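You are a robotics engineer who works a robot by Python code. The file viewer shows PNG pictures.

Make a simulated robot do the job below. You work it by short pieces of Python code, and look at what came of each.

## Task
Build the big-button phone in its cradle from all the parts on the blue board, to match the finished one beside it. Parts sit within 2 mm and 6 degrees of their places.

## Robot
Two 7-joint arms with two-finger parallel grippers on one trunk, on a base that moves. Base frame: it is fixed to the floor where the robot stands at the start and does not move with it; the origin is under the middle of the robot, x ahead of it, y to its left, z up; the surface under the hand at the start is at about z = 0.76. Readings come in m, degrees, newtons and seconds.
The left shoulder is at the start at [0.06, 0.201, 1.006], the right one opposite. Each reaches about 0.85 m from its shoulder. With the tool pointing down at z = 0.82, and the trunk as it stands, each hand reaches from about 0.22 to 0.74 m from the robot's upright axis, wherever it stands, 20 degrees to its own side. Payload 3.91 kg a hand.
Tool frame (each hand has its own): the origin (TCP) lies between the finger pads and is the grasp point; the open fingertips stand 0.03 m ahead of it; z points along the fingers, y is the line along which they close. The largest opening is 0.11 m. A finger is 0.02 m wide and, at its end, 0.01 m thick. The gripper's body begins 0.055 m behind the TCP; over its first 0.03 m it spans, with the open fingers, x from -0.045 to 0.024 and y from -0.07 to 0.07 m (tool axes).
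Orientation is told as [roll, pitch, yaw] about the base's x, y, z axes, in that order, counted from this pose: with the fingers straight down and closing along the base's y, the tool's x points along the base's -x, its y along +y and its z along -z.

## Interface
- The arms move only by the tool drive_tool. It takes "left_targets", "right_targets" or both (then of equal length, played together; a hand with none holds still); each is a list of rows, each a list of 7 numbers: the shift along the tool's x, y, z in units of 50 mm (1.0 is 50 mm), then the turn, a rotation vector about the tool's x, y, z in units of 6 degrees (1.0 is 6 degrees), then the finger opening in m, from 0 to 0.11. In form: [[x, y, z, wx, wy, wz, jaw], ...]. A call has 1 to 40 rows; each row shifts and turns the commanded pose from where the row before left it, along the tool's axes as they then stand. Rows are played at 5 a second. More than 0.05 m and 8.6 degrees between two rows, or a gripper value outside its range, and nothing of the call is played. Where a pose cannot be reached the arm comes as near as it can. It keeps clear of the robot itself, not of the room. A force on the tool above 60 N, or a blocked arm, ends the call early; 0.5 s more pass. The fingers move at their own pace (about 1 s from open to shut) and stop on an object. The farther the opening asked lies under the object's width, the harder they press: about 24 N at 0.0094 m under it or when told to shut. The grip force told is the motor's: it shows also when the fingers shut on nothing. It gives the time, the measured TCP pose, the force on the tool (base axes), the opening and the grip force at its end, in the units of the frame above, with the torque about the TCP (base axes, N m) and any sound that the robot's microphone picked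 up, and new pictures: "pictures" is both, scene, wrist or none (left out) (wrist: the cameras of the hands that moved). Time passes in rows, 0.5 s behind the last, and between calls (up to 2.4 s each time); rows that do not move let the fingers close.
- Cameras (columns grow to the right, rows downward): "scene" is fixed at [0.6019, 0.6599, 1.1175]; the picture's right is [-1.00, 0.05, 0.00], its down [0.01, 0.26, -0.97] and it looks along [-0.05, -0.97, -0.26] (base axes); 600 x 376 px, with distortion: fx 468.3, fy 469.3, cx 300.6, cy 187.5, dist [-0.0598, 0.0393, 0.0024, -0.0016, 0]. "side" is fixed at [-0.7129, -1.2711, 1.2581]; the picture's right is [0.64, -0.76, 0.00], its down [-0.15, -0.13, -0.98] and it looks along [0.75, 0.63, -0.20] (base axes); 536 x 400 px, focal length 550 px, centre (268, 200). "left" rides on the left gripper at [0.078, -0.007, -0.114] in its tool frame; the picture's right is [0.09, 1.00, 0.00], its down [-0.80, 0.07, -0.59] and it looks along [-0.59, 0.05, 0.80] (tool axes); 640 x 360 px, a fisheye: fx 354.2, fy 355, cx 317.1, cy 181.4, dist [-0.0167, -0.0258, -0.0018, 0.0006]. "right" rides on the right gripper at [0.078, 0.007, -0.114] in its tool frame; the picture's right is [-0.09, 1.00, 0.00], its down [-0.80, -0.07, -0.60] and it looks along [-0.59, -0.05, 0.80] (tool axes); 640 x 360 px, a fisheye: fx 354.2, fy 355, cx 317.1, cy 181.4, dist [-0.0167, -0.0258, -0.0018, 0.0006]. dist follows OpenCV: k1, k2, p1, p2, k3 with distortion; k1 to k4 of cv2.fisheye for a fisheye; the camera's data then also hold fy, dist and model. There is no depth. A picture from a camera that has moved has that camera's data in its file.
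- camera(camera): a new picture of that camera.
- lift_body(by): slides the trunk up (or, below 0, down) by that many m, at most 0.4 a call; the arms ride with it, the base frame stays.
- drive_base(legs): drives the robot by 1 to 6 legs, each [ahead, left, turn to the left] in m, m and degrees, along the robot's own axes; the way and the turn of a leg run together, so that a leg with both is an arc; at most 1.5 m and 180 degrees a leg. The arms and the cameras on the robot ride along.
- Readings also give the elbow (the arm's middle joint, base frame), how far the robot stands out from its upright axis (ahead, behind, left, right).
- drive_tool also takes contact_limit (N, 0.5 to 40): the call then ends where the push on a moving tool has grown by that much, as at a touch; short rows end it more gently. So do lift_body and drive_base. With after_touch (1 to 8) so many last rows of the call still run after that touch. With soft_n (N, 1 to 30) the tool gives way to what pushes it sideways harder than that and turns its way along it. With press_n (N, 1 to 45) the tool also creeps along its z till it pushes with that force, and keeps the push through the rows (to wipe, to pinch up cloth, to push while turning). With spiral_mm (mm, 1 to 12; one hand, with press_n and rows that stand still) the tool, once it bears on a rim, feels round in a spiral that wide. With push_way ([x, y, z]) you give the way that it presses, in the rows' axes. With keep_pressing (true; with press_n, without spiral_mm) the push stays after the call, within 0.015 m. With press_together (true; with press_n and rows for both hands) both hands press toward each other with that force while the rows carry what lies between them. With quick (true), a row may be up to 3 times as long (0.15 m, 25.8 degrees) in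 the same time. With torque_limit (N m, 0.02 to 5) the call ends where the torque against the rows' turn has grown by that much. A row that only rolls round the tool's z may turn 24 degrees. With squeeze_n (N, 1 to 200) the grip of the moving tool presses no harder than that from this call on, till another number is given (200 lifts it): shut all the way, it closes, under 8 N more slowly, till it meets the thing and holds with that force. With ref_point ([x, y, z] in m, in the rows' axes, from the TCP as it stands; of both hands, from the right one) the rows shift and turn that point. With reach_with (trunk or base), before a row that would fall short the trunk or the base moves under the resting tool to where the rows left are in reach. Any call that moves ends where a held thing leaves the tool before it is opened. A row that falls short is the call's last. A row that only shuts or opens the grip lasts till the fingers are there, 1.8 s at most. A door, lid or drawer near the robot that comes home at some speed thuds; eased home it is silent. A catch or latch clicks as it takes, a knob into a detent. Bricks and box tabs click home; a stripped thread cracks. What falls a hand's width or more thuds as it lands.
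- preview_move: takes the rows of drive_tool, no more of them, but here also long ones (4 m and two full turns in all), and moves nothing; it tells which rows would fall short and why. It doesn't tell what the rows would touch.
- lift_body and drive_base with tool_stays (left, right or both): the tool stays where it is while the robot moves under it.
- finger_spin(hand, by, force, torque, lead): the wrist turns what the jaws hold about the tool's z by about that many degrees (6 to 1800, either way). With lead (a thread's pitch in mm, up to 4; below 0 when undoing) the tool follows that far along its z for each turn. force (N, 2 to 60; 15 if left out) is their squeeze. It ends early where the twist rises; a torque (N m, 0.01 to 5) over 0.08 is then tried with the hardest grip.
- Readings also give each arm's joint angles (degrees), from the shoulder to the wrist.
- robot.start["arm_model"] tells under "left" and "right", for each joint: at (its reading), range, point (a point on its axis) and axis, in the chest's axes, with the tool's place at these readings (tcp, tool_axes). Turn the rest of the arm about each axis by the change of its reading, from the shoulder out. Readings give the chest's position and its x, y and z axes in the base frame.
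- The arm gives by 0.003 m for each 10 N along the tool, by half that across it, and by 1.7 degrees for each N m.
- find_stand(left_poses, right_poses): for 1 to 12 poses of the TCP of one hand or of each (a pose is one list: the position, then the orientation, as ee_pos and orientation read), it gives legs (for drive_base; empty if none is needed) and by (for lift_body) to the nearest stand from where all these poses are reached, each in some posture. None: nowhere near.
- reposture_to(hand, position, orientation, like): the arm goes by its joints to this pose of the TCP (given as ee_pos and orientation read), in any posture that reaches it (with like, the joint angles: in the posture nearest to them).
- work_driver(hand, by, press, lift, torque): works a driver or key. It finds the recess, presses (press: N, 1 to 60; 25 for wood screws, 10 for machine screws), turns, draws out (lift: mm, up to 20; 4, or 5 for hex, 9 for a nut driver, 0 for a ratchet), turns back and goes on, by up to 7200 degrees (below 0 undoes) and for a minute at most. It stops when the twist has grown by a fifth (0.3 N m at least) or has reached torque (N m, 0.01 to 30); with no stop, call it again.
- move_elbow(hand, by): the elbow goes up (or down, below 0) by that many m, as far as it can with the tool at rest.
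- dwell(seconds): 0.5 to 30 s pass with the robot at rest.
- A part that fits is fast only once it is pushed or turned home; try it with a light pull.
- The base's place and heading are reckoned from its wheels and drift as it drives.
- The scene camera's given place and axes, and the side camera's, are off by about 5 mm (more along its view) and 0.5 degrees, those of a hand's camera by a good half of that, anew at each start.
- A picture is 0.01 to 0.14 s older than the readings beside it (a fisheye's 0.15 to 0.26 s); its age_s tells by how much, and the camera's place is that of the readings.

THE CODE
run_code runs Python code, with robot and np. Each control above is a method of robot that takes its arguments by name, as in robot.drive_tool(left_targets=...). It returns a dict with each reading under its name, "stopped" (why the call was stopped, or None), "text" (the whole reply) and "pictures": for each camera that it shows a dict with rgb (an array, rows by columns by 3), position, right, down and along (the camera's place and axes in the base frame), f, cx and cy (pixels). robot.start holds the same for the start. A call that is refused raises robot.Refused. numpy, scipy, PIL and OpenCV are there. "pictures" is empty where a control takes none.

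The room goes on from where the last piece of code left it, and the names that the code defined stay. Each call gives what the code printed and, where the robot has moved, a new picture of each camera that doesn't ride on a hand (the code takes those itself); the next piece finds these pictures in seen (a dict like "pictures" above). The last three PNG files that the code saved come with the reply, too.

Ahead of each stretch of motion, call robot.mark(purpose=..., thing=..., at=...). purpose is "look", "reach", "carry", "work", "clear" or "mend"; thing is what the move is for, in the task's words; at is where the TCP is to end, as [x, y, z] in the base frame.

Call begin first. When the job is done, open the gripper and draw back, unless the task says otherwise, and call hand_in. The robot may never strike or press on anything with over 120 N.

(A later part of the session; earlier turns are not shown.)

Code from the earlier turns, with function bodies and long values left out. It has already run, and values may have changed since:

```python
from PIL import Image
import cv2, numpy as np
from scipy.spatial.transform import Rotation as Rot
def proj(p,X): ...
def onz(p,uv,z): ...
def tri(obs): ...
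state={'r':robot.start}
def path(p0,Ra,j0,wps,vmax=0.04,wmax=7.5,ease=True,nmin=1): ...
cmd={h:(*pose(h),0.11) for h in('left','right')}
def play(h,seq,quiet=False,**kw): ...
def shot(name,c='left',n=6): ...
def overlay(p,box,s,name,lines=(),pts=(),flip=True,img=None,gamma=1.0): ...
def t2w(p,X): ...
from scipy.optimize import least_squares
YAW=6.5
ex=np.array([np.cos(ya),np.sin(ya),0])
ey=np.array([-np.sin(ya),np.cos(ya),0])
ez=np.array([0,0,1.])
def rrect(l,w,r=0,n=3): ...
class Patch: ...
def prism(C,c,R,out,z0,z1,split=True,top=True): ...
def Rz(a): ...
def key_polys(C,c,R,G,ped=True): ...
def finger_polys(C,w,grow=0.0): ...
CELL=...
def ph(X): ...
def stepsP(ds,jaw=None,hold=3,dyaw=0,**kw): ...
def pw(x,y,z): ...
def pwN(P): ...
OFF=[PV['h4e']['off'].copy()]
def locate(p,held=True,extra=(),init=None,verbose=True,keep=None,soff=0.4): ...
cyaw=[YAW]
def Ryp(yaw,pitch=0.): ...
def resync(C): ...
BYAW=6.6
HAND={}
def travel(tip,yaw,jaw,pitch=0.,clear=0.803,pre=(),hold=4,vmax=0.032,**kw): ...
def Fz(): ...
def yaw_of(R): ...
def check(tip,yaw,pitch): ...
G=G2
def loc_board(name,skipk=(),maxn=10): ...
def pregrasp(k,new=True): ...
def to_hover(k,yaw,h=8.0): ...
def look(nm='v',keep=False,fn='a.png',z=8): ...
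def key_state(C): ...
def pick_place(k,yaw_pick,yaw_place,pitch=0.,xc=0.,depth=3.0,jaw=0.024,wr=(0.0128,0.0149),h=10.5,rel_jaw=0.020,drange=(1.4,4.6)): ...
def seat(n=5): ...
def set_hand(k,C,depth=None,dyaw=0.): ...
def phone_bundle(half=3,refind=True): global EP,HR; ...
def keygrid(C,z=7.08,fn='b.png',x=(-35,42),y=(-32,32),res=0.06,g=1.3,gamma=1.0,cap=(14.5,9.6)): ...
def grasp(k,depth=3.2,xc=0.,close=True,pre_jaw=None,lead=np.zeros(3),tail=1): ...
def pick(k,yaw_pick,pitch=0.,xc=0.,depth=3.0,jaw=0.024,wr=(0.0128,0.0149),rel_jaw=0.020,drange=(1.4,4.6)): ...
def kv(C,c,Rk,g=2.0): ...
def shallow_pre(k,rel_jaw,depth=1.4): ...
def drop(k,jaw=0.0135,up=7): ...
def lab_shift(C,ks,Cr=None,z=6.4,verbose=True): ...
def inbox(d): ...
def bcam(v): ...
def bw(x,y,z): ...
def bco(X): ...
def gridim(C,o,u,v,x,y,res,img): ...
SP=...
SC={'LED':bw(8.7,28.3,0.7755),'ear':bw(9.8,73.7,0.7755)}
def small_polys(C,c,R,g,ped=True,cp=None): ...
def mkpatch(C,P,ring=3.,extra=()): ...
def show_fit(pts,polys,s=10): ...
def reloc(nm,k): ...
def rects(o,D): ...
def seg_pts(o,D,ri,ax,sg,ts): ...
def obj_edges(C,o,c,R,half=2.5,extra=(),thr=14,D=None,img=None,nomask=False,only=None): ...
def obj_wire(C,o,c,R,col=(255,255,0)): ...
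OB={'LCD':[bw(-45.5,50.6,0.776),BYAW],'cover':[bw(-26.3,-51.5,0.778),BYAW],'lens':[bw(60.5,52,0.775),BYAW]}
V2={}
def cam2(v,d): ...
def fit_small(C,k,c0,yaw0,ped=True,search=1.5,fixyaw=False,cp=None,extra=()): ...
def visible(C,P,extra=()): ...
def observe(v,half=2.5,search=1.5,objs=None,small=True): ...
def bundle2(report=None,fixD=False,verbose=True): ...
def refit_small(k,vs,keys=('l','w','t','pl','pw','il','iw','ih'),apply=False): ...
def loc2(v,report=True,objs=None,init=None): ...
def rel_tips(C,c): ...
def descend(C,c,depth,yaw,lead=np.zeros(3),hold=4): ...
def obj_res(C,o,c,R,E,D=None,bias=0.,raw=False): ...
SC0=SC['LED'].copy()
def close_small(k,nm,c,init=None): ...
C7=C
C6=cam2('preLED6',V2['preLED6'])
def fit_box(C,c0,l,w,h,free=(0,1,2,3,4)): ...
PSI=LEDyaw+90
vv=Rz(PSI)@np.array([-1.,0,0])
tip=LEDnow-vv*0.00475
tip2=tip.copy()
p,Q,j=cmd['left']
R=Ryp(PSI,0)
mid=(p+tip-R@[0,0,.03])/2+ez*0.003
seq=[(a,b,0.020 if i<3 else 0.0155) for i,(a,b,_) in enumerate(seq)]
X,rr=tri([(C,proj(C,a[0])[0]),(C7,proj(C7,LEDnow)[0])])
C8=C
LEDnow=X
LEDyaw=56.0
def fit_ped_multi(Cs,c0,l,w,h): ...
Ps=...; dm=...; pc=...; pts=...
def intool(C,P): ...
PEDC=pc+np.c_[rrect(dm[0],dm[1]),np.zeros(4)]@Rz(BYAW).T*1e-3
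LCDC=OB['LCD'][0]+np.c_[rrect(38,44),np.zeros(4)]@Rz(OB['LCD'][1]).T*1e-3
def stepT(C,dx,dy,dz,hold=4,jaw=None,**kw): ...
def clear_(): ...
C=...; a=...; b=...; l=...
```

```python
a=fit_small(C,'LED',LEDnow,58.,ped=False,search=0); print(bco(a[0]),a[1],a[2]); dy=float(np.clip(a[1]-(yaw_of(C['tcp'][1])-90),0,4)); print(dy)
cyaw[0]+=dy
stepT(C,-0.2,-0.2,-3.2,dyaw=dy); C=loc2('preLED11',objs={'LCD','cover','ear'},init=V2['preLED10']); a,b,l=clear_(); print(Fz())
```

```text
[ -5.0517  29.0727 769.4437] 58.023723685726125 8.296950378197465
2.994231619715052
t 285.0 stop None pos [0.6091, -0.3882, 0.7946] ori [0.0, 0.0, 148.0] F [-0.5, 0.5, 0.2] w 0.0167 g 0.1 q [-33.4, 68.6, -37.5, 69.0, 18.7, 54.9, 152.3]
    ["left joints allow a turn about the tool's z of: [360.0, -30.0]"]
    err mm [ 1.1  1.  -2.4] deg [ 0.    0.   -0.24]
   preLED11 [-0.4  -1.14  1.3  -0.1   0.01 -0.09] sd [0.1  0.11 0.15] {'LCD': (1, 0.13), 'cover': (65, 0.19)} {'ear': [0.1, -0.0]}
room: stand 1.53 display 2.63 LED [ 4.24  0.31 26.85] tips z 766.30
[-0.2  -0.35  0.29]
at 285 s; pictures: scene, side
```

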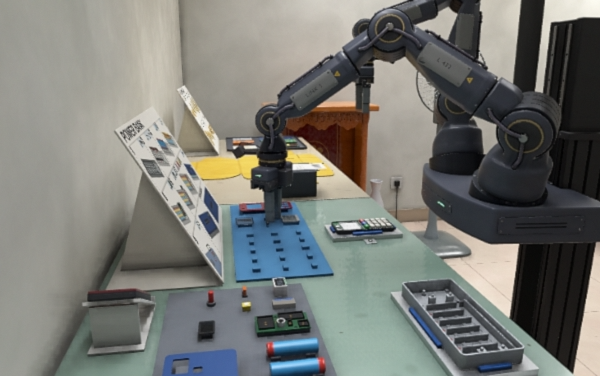

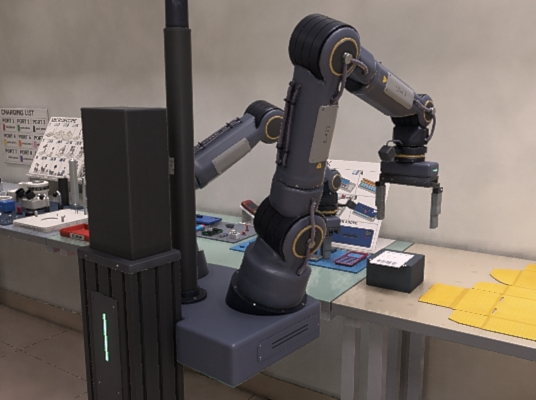

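```python
stepT(C,0,0.15,-1.4); C=loc2('preLED12',objs={'LCD','cover','ear'},init=V2['preLED11']); a,b,l=clear_(); print(Fz())
overlay(C,(270,70,370,160),14,'b.png',img=C['f32']*1.4,gamma=0.7,pts=[(proj(C,LEDnow),(255,0,0))]);
```

```text
t 286.1 stop None pos [0.6107, -0.3882, 0.7939] ori [0.0, 0.1, 147.9] F [2.4, 2.2, 3.1] w 0.0156 g 1.4 q [-33.3, 68.5, -37.3, 69.3, 18.8, 54.6, 152.1]
    ["left joints allow a turn about the tool's z of: [360.0, -30.0]"]
    err mm [ 2.6  1.1 -1. ] deg [-0.05 -0.08 -0.34]
   preLED12 [-1.2  -1.37  2.47 -0.13  0.02 -0.1 ] sd [0.1  0.11 0.15] {'LCD': (1, 0.13), 'cover': (65, 0.18)} {'ear': [0.1, -0.0]}
room: stand 1.60 display 2.55 LED [ 4.29  0.62 26.97] tips z 766.40
[0.6  1.16 3.81]
at 286 s; pictures: scene, side, b.png
```

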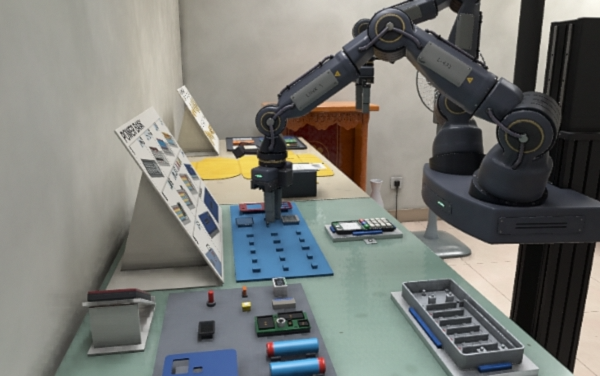

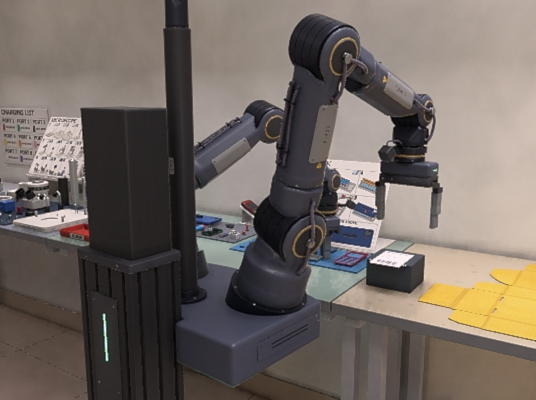

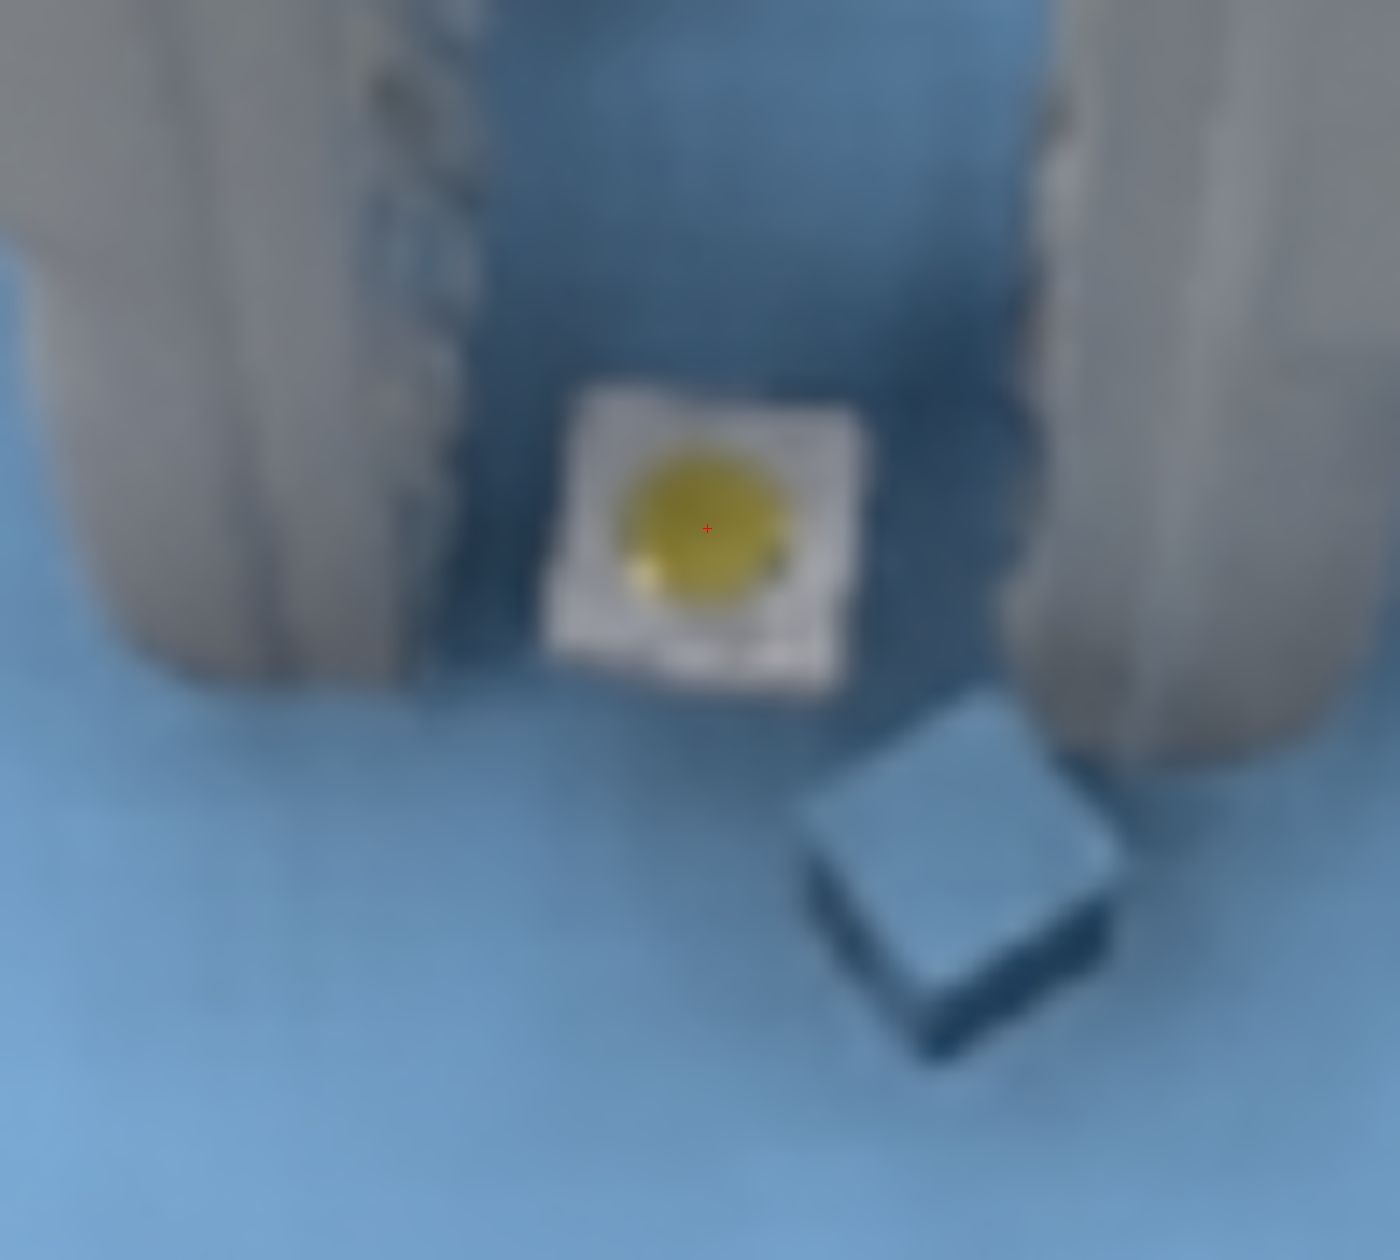

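```python
resync(C); R=Rz(cyaw[0]); v=R@np.array([0,0.3,0.])+ez*0.35
stepsP([(v@ex,v@ey,v[2]),(0,0,0,0.0),(0,0,0,0.0),(0,0,0,0.0),(0,0,0,0.0)],hold=2,squeeze_n=6)
C=loc2('clLED3',objs={'LCD','cover','ear'},init=V2['preLED11']); a,b,l=clear_(); print(Fz())
overlay(C,(270,70,370,160),14,'b.png',img=C['f32']*1.4,gamma=0.7,pts=[(proj(C,LEDnow),(255,0,0))]);
```

```text
t 288.4 stop None pos [0.6079, -0.3899, 0.7951] ori [0.0, 0.0, 147.9] F [-0.7, -2.7, 3.2] w 0.0082 g 12.4 q [-33.6, 68.5, -37.4, 69.4, 18.8, 54.6, 152.3]
    ["left joints allow a turn about the tool's z of: [360.0, -30.0]"]
    err mm [-0.3 -0.7 -1.7] deg [ 0.    0.   -0.34]
   clLED3 [-0.56 -0.57  1.25 -0.03  0.01 -0.04] sd [0.1  0.11 0.15] {'LCD': (1, 0.11), 'cover': (63, 0.17)} {'ear': [0.0, 0.0]}
room: stand 2.11 display 2.05 LED [ 4.81 -1.63 26.88] tips z 766.33
[-0.22 -1.59  2.3 ]
at 288 s; pictures: scene, side, b.png
```

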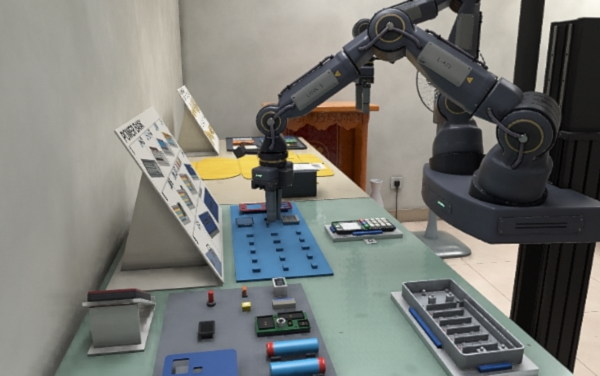

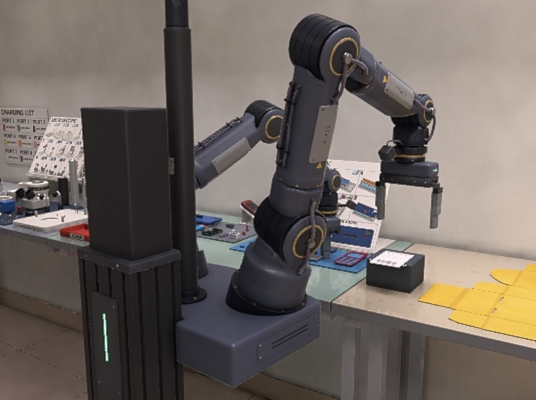

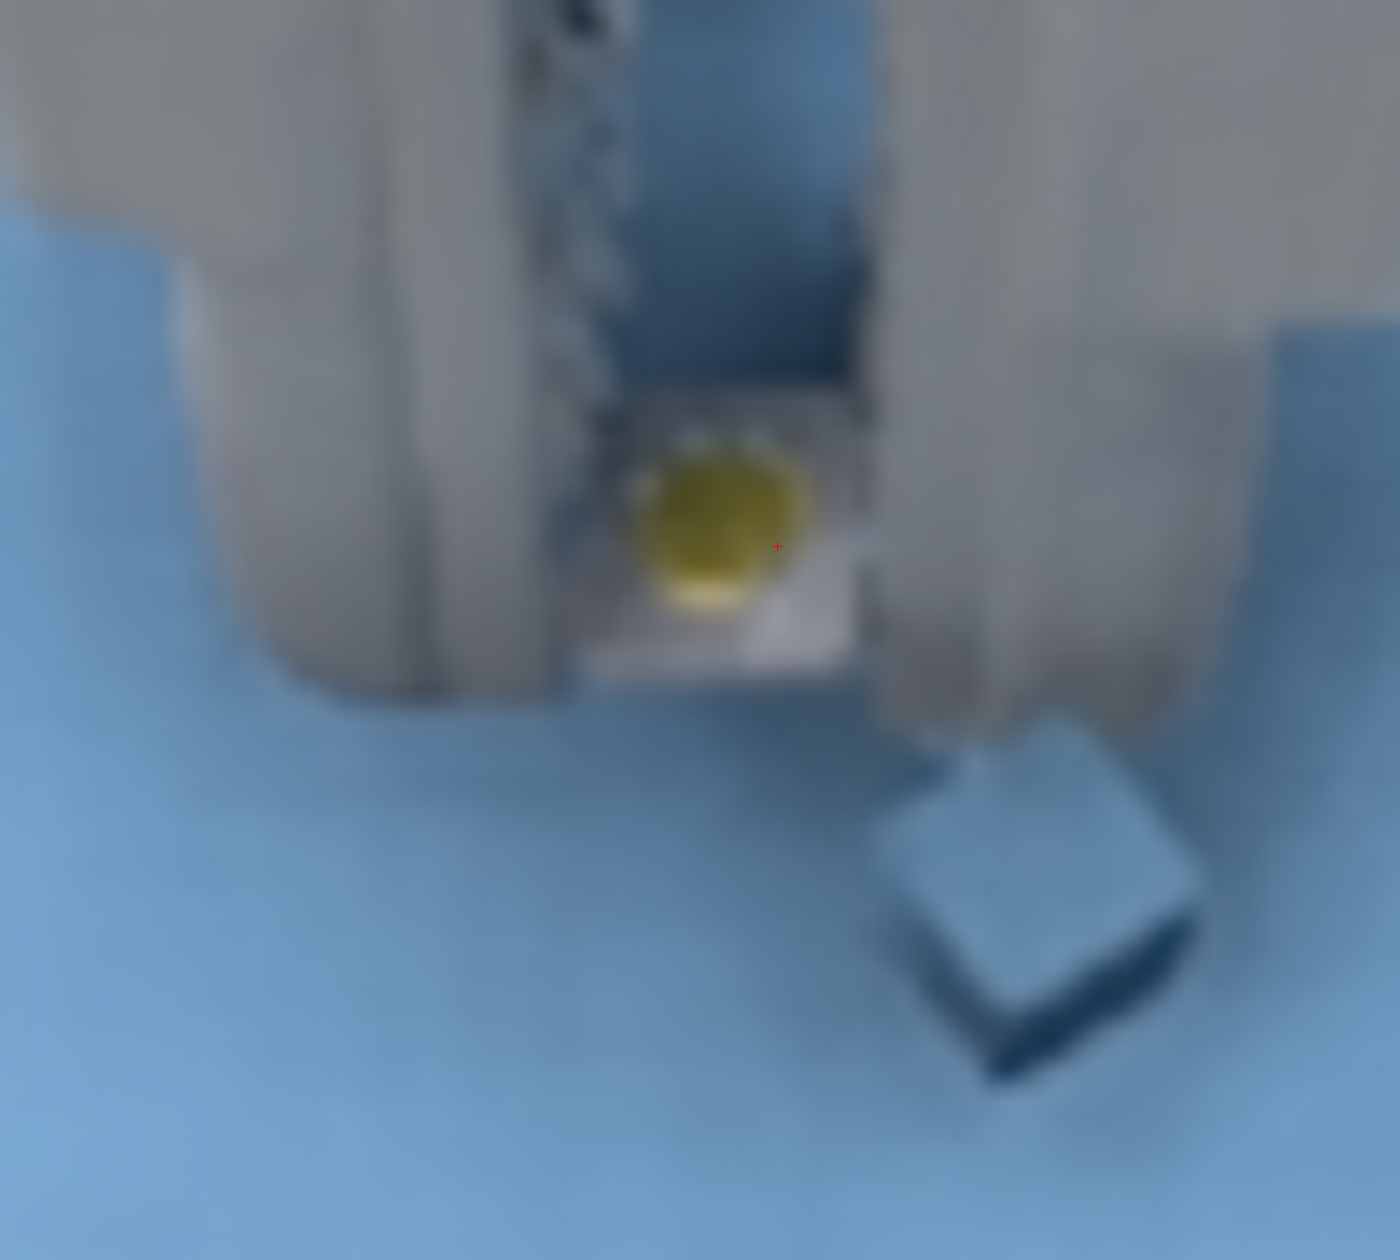

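```python
robot.mark(purpose='carry',thing='LED',at=list(pw(84.1,16-4.5,32.3)))
resync(C); stepsP([(0,0,0.4,0.0),(0,0,0,0.0),(0,0,2.4,0.0)],hold=4,squeeze_n=3)
C=loc2('clLED4',objs={'LCD','cover','ear'},init=V2['clLED3']); a,b,l=clear_(); print(Fz())
overlay(C,(270,70,370,160),14,'b.png',img=C['f32']*1.4,gamma=0.7);
```

```text
t 289.9 stop None pos [0.608, -0.3883, 0.7959] ori [0.0, 0.0, 147.9] F [0.4, 0.3, 0.1] w 0.0082 g 12.5 q [-33.5, 68.4, -37.5, 69.2, 18.7, 54.9, 152.3]
    ["left joints allow a turn about the tool's z of: [360.0, -30.0]"]
    err mm [ 1.3  2.2 -3.2] deg [ 0.    0.   -0.34]
   clLED4 [-0.41 -0.71  1.53 -0.04 -0.   -0.05] sd [0.1  0.11 0.15] {'LCD': (1, 0.15), 'cover': (64, 0.16)} {'ear': [0.0, 0.0]}
room: stand 2.00 display 2.18 LED [ 4.7   0.36 27.96] tips z 767.40
[-0.22 -0.31  0.19]
at 290 s; pictures: scene, side, b.png
```

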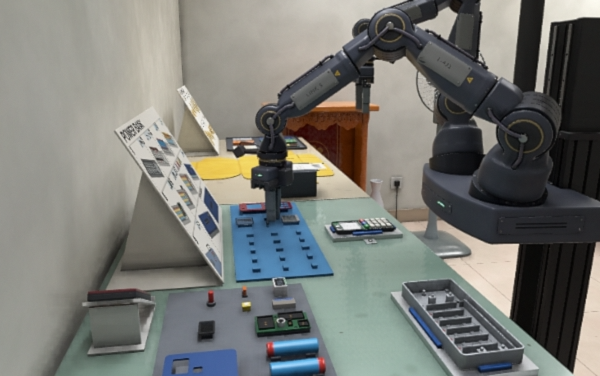

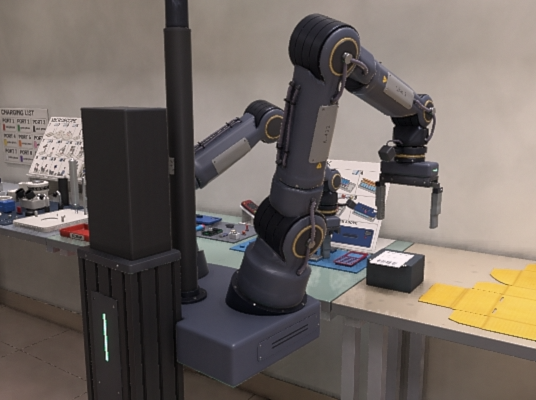

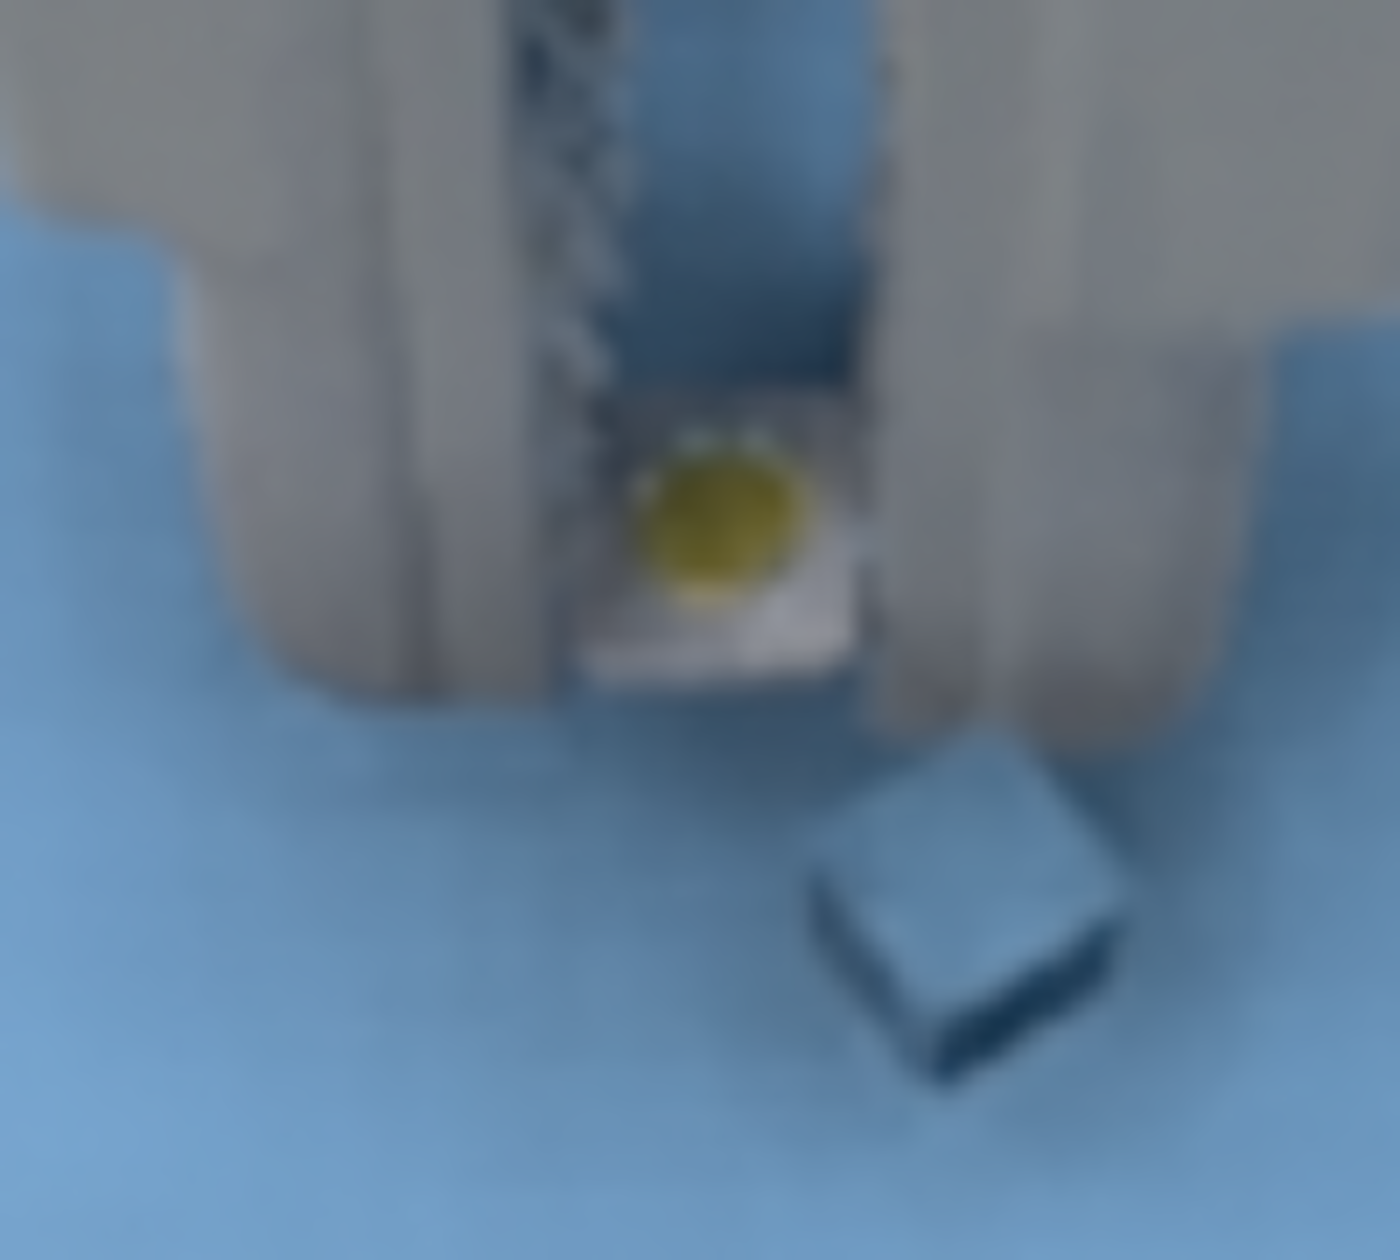

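```python
def led_in_hand(x,zlow=26.9):
    """x: tool x, tool y, roll, yaw. low edge (+y side) keeps its height"""
    Rl=Rot.from_euler('x',x[2],degrees=True).as_matrix()@Rz(x[3])@np.diag([1,-1,-1.]); c=np.array([x[0],x[1],zlow-4.6*np.sin(np.radians(x[2]))])*1e-3; return c,Rl
def fit_led(C,x0,zlow=26.9,sd=(10,10,30,3)):
    t,R=C['tcp']
    def PP(x): c,Rl=led_in_hand(x,zlow); return small_polys(C,t+R@c,R@Rl,dict(SP['LED'],ih=x[4]),False)[1:]
    P=PP(x0); allp=np.vstack(P); pt=Patch(C,allp.mean(0),18,18); m=pt.down(pt.cov(allp,3.5),0.1)>0.5
    for f_ in finger_polys(C,C['w']): m&=pt.down(pt.cov(f_,0.5),0.1)<0.5
    pt.mask=m*1.
    s=least_squares(lambda y:np.r_[pt.resid(PP(y-50),grad=(0,)),(y[:4]-50-x0[:4])/sd*30],np.array(x0)+50,diff_step=[.0012,.0012,.01,.01,.002],loss='soft_l1',f_scale=8,max_nfev=30); x=s.x-50
    return x,pt,PP(x)
r0=fit_led(cam2('preLED12',V2['preLED12']),np.array([4.3,0.6,0,0,0.3])); print(r0[0].round(2))
r1=fit_led(cam2('clLED3',V2['clLED3']),np.array([4.6,0,12,0,0.3]),sd=(10,.5,30,0.5)); print(r1[0].round(2))
r2=fit_led(C,np.array([4.6,0,12,0,0.3]),sd=(10,.5,30,0.5)); print(r2[0].round(2))
Image.fromarray(show_fit([r0[1],r1[1],r2[1]],[r0[2],r1[2],r2[2]],13)).save('b.png')
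```

```text
[4.8  0.61 1.38 2.64 1.03]
[ 5.53 -0.34 23.42  0.18  2.02]
[ 5.63 -0.42 26.6   0.22  1.78]
at 290 s; pictures: b.png
```

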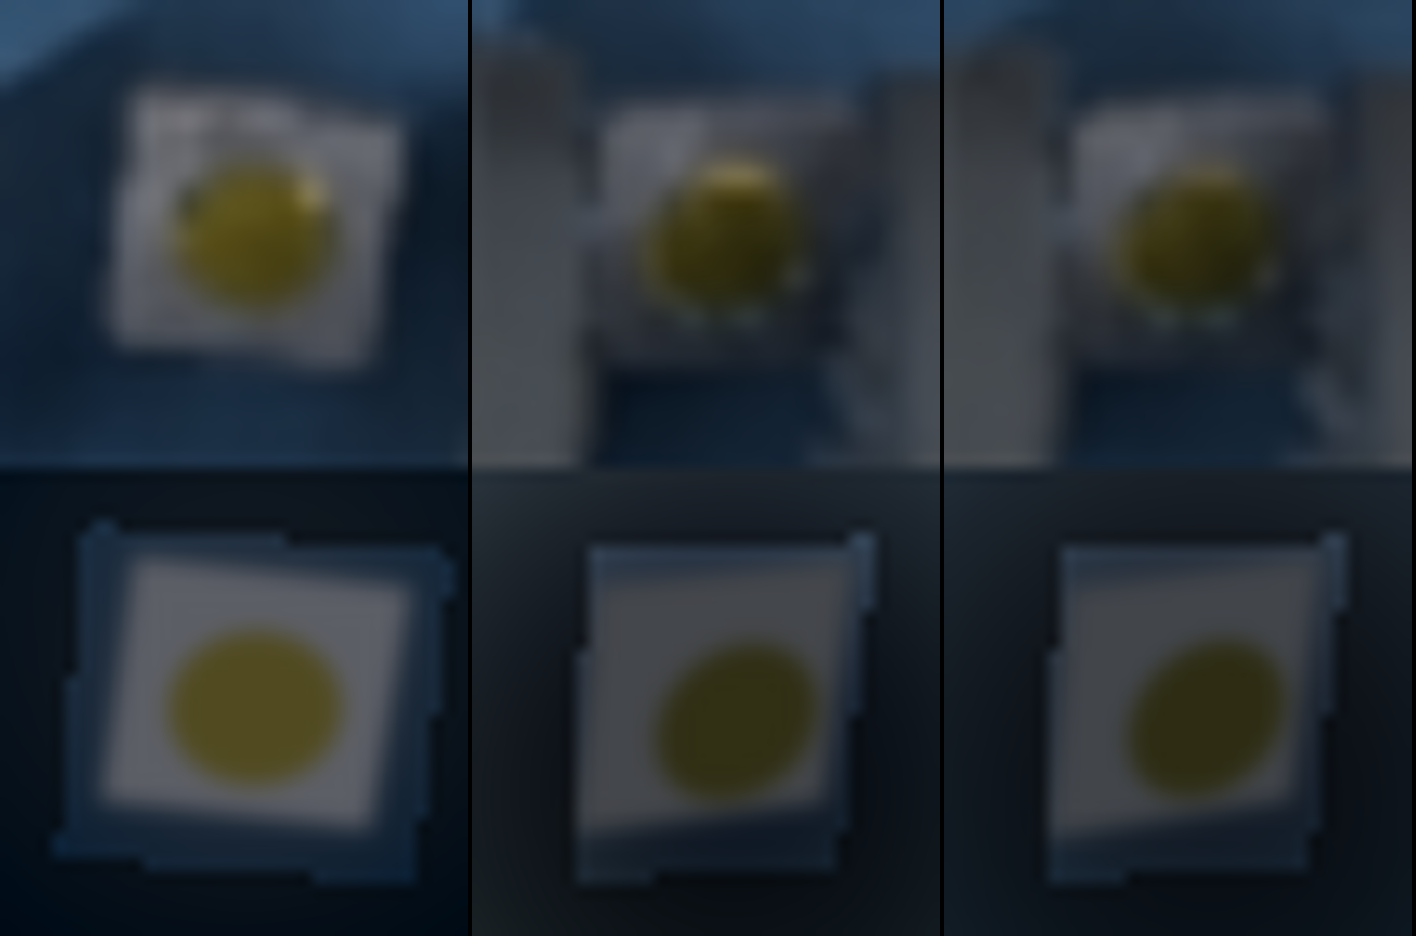

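```python
def led_polys(C,c,R,g,side=True):
    P=prism(C,c,R,rrect(g['l'],g['l'])*1e-3,-g['t']*1e-3,0,split=False)
    if not side: P=P[1:]
    an=np.linspace(0,2*np.pi,16,endpoint=False); o=np.c_[np.cos(an),np.sin(an)]*g['d']/2e3
    P.append(proj(C,c+np.vstack([np.c_[o,np.zeros(16)],np.c_[o*g['k'],np.full(16,g['h']*1e-3)]])@R.T)); return P
gl=dict(l=9.2,t=1.6,d=5.8,h=1.0,k=0.9)
def fit_led_views(vs,c0,yaw0,ped=None):
    Cs=[cam2(v,V2[v]) for v in vs]; keys=['l','d','h','t']
    def PP(C,x):
        P=led_polys(C,c0+x[:3]*1e-3,Rz(yaw0+x[3]),dict(gl,**{k:gl[k]+x[4+i] for i,k in enumerate(keys)}))
        return (prism(C,ped,Rz(BYAW),rrect(.0069,.007),-0.007,0,split=False,top=False) if ped is not None else [])+P
    x=np.zeros(8)
    for it in range(2):
        pts=[mkpatch(C,PP(C,x),3) for C in Cs]
        s=least_squares(lambda y:np.concatenate([pt.resid(PP(C,y-10)) for pt,C in zip(pts,Cs)]+[(y[7:]-10)*40]),x+10,diff_step=.005,loss='soft_l1',f_scale=10,max_nfev=20); x=s.x-10
    print(bco(c0+x[:3]*1e-3).round(2),round(yaw0+x[3],1),{k:round(gl[k]+x[4+i],2) for i,k in enumerate(keys)},np.sqrt(np.mean(s.fun**2)).round(1)); return show_fit(pts,[PP(C,x) for C in Cs],9)
o1=fit_led_views(['preLED7','preLED8','preLED9','preLED10','preLED12'],LEDnow-ez*0.0005,57.)
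o2=fit_led_views(['pre0','cl0','pre5','preLED','preLED3'],SC0-ez*0.0005,6.8,ped=bw(9.87,28.7,0.7734))
w=max(o1.shape[1],o2.shape[1]); Image.fromarray(np.vstack([np.pad(o,((0,4),(0,w-o.shape[1]),(0,0))) for o in(o1,o2)])[:,:1650]).save('a.png')
```

```text
[ -4.95  29.02 769.46] 55.7 {'l': np.float64(8.85), 'd': np.float64(5.51), 'h': np.float64(1.62), 't': np.float64(0.72)} 7.3
[  8.69  28.83 776.1 ] 7.3 {'l': np.float64(9.24), 'd': np.float64(5.93), 'h': np.float64(0.15), 't': np.float64(1.39)} 7.5
at 290 s; pictures: a.png
```

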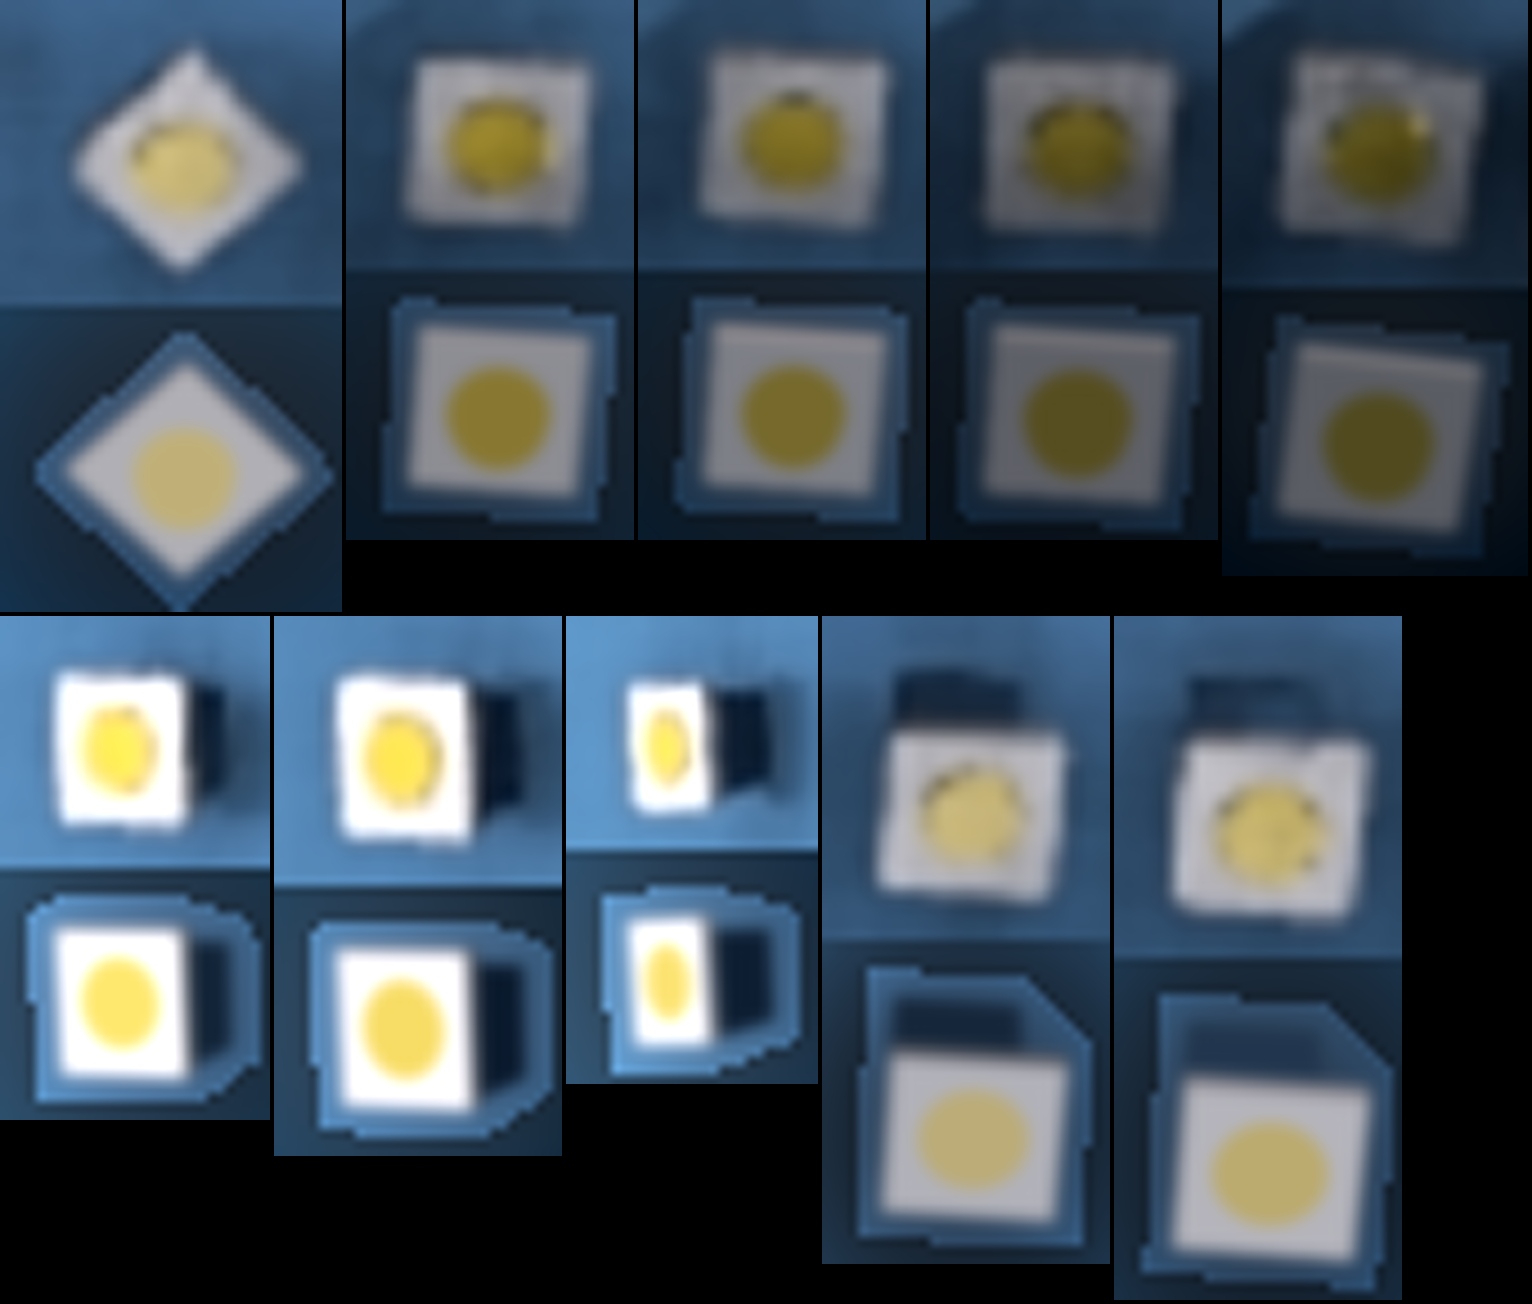

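```python
HAND.update(k='LED',c=np.array([5.45,-0.1,25.4])*1e-3)
def held_poly(C,**kw):
    k=HAND.get('k'); t,R=C['tcp']
    if k in CELL:
        g=dict(G,cl=G['cl']+2,cw=G['cw']+1,fl=G['fl']+2,fw=G['fw']+1.5); return np.vstack(key_polys(C,t+R@HAND['c'],R@HAND['R'],g,False))
    if 'box' in HAND and k: return proj(C,t2w(C,[HAND['c']+np.array([x,y,z])*1e-3 for x in(-HAND['box'][0],HAND['box'][0]) for y in(-HAND['box'][1],HAND['box'][1]) for z in(-2,HAND['box'][2])]))
    return proj(C,t2w(C,[[x,y,z] for x in(-.009,.009) for y in(-.009,.009) for z in(.025,.036)]))
HAND['box']=(5.5,5.5,4)
LEDT=np.array([83.6,16.0])
def led_look(nm):
    C=locate(shot(nm,n=12)); HAND['last']=C; t,R=C['tcp']; c=ph(t+R@HAND['c']); tz=ph(t2w(C,[0,0,.03])[0])[2]
    f=fit_led(C,np.array([5.5,-0.3,24,0,1.5]),sd=(10,.5,30,0.5))[0]
    HAND['d']=np.r_[c[:2]-LEDT,tz-2.25]; HAND['ye']=yaw_of(R)-YAW-90; print('  LED vs aim',HAND['d'].round(2),'yaw %.2f'%HAND['ye'],'in hand',f.round(2),'F',Fz(),'w',state['r']['left_width'],state['r']['left_grip_force'])
    o=rrect(9.7,9.7)+[84.1,16]; o=np.vstack([o,o[:1]])
    overlay(C,(250,60,390,165),10,'a.png',[(proj(C,pwN(np.c_[o,np.full(5,2.25)])),(0,255,255))],img=C['f32']*1.2,gamma=0.8); return C
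resync(C); robot.mark(purpose='carry',thing='LED',at=list(pw(83.5,21.45,32.3)))
travel(pw(83.5,21.45,2.25+7.5),YAW+90,0.0,pre=[(0,0,13,0.0)],clear=0.802)
OFF[0]=np.array([-0.69,0.58,0.04]); C=led_look('hovLED')
```

```text
t 293.2 stop None pos [0.4661, -0.2755, 0.8172] ori [0.1, 0.0, 96.6] F [0.5, 0.0, -0.3] w 0.0082 g 13.0 q [-28.7, 41.5, -31.3, 109.6, 0.4, 34.7, 100.5]
    ["left joints allow a turn about the tool's z of: [320.0, -120.0]"]
    err mm [ 0.9  0.3 -1.5] deg [-0.01  0.1   0.1 ]
  loc: domes 0 (0.00) edges 19 (0.19) ridges 0 (0.00) sd [0.07 0.1  0.21] vs read [-1.4 -0.5  2.  -0.1 -0.4 -0.2] off [-0.69  0.53  0.08] tips [83.3  22.01 10.19] ori [-0.31  0.1  96.35]
  LED vs aim [-0.24  0.56  7.94] yaw -0.15 in hand [ 6.95 -1.5  20.27 -0.    4.49] F [ 0.19 -0.13 -0.22] w 0.0082 13.0
at 293 s; pictures: scene, side, a.png
```

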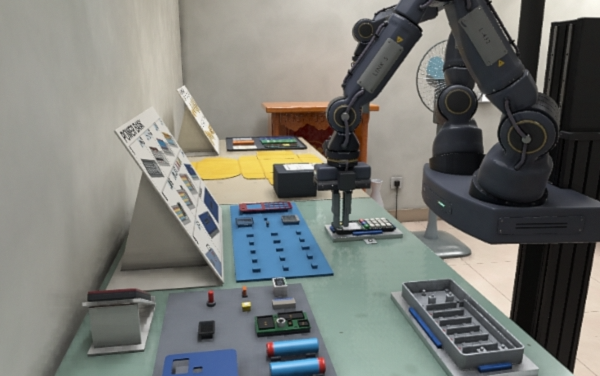

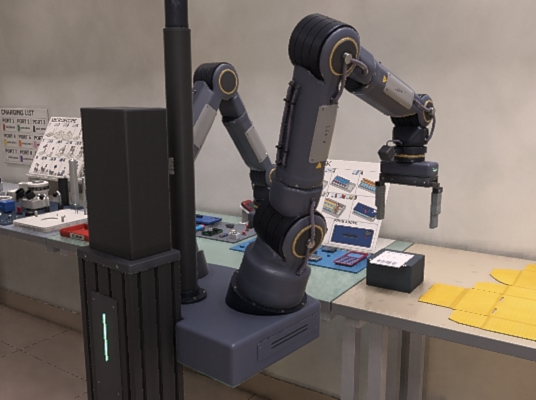

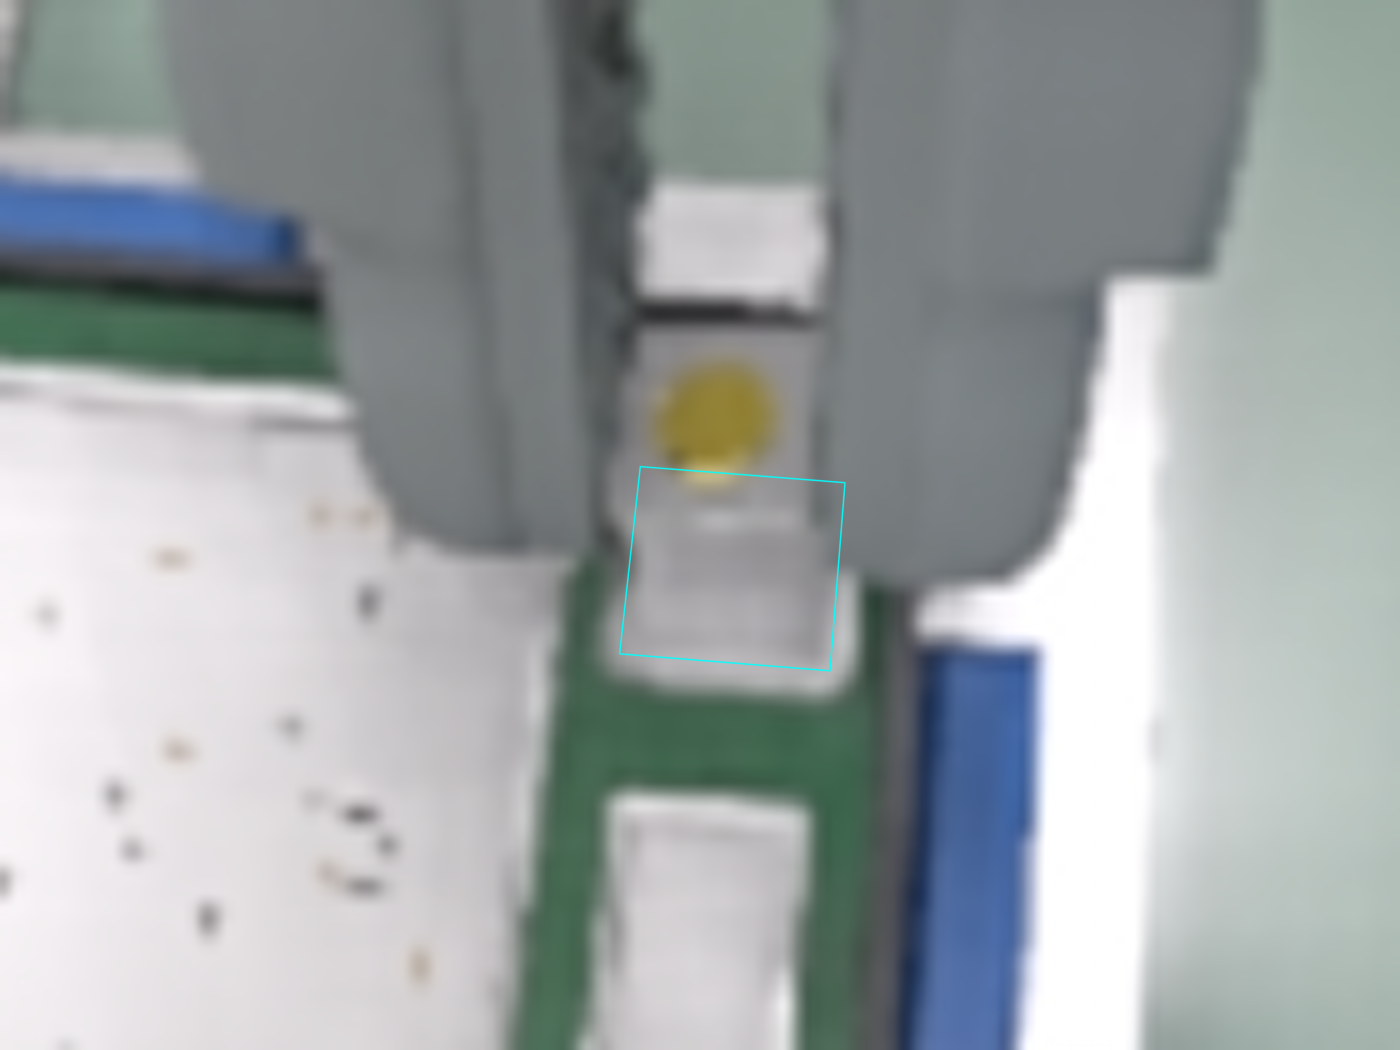

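```python
def trim(C,v,hold=4,dyaw=0):
    resync(C); cyaw[0]+=dyaw; r=stepsP([tuple(v)],hold=hold,quiet=True,dyaw=dyaw); print('t',r['clock'],'asked',np.round(v,2),r['stopped'] or '')
d=HAND['d']; trim(C,(-0.7*d[0],-0.7*d[1],0.5-d[2])); C=led_look('adjLED1')
```

```text
t 294.3 asked [ 0.17 -0.39 -7.44] 
  loc: domes 0 (0.00) edges 17 (0.11) ridges 0 (0.00) sd [0.06 0.08 0.19] vs read [-1.2 -1.5  0.4 -0.1 -0.2 -0.3] off [-0.54  0.57 -0.04] tips [83.89 21.1   2.22] ori [-0.2   0.09 96.34]
  LED vs aim [ 0.36 -0.35 -0.03] yaw -0.16 in hand [ 4.81 -0.   20.33  3.89  0.38] F [1.13 0.08 2.89] w 0.0082 12.4
at 294 s; pictures: scene, side, a.png
```

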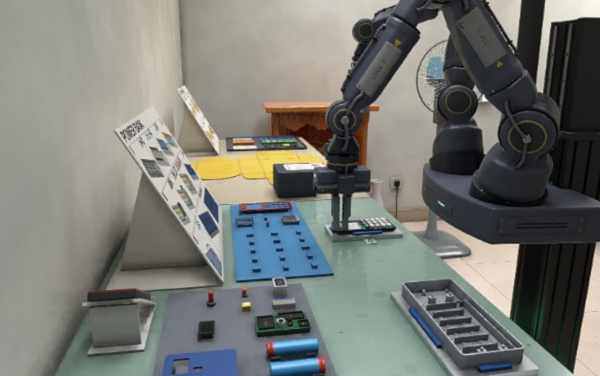

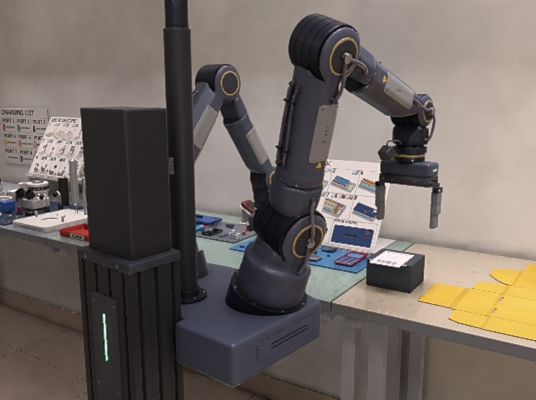

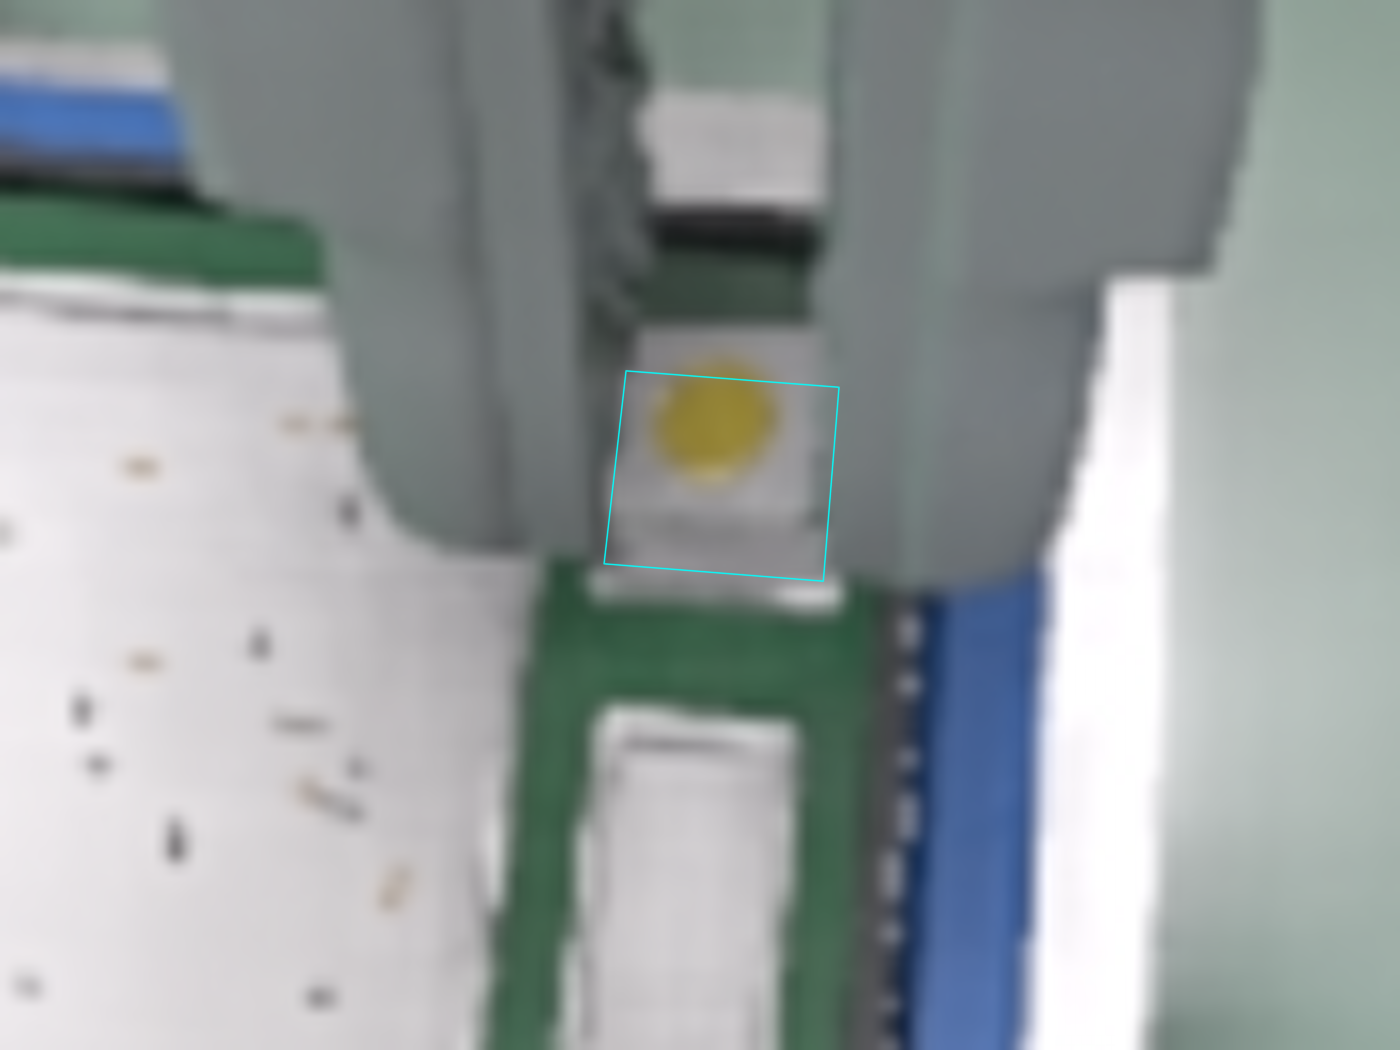

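```python
HAND['c']=np.array([4.68,-0.1,25.4])*1e-3
trim(C,(-0.2,-0.42,0.75)); C=led_look('adjLED2')
```

```text
t 295.4 asked [-0.2  -0.42  0.75] 
  loc: domes 0 (0.00) edges 18 (0.09) ridges 0 (0.00) sd [0.05 0.08 0.19] vs read [-1.2 -1.5  0.4 -0.  -0.2 -0.2] off [-0.38  0.57  0.07] tips [83.59 20.83  2.71] ori [-0.14  0.05 96.38]
  LED vs aim [0.07 0.15 0.46] yaw -0.12 in hand [ 5.    0.03 24.11  5.1   0.4 ] F [-0.05 -0.26 -0.06] w 0.0082 12.5
at 295 s; pictures: scene, side, a.png
```

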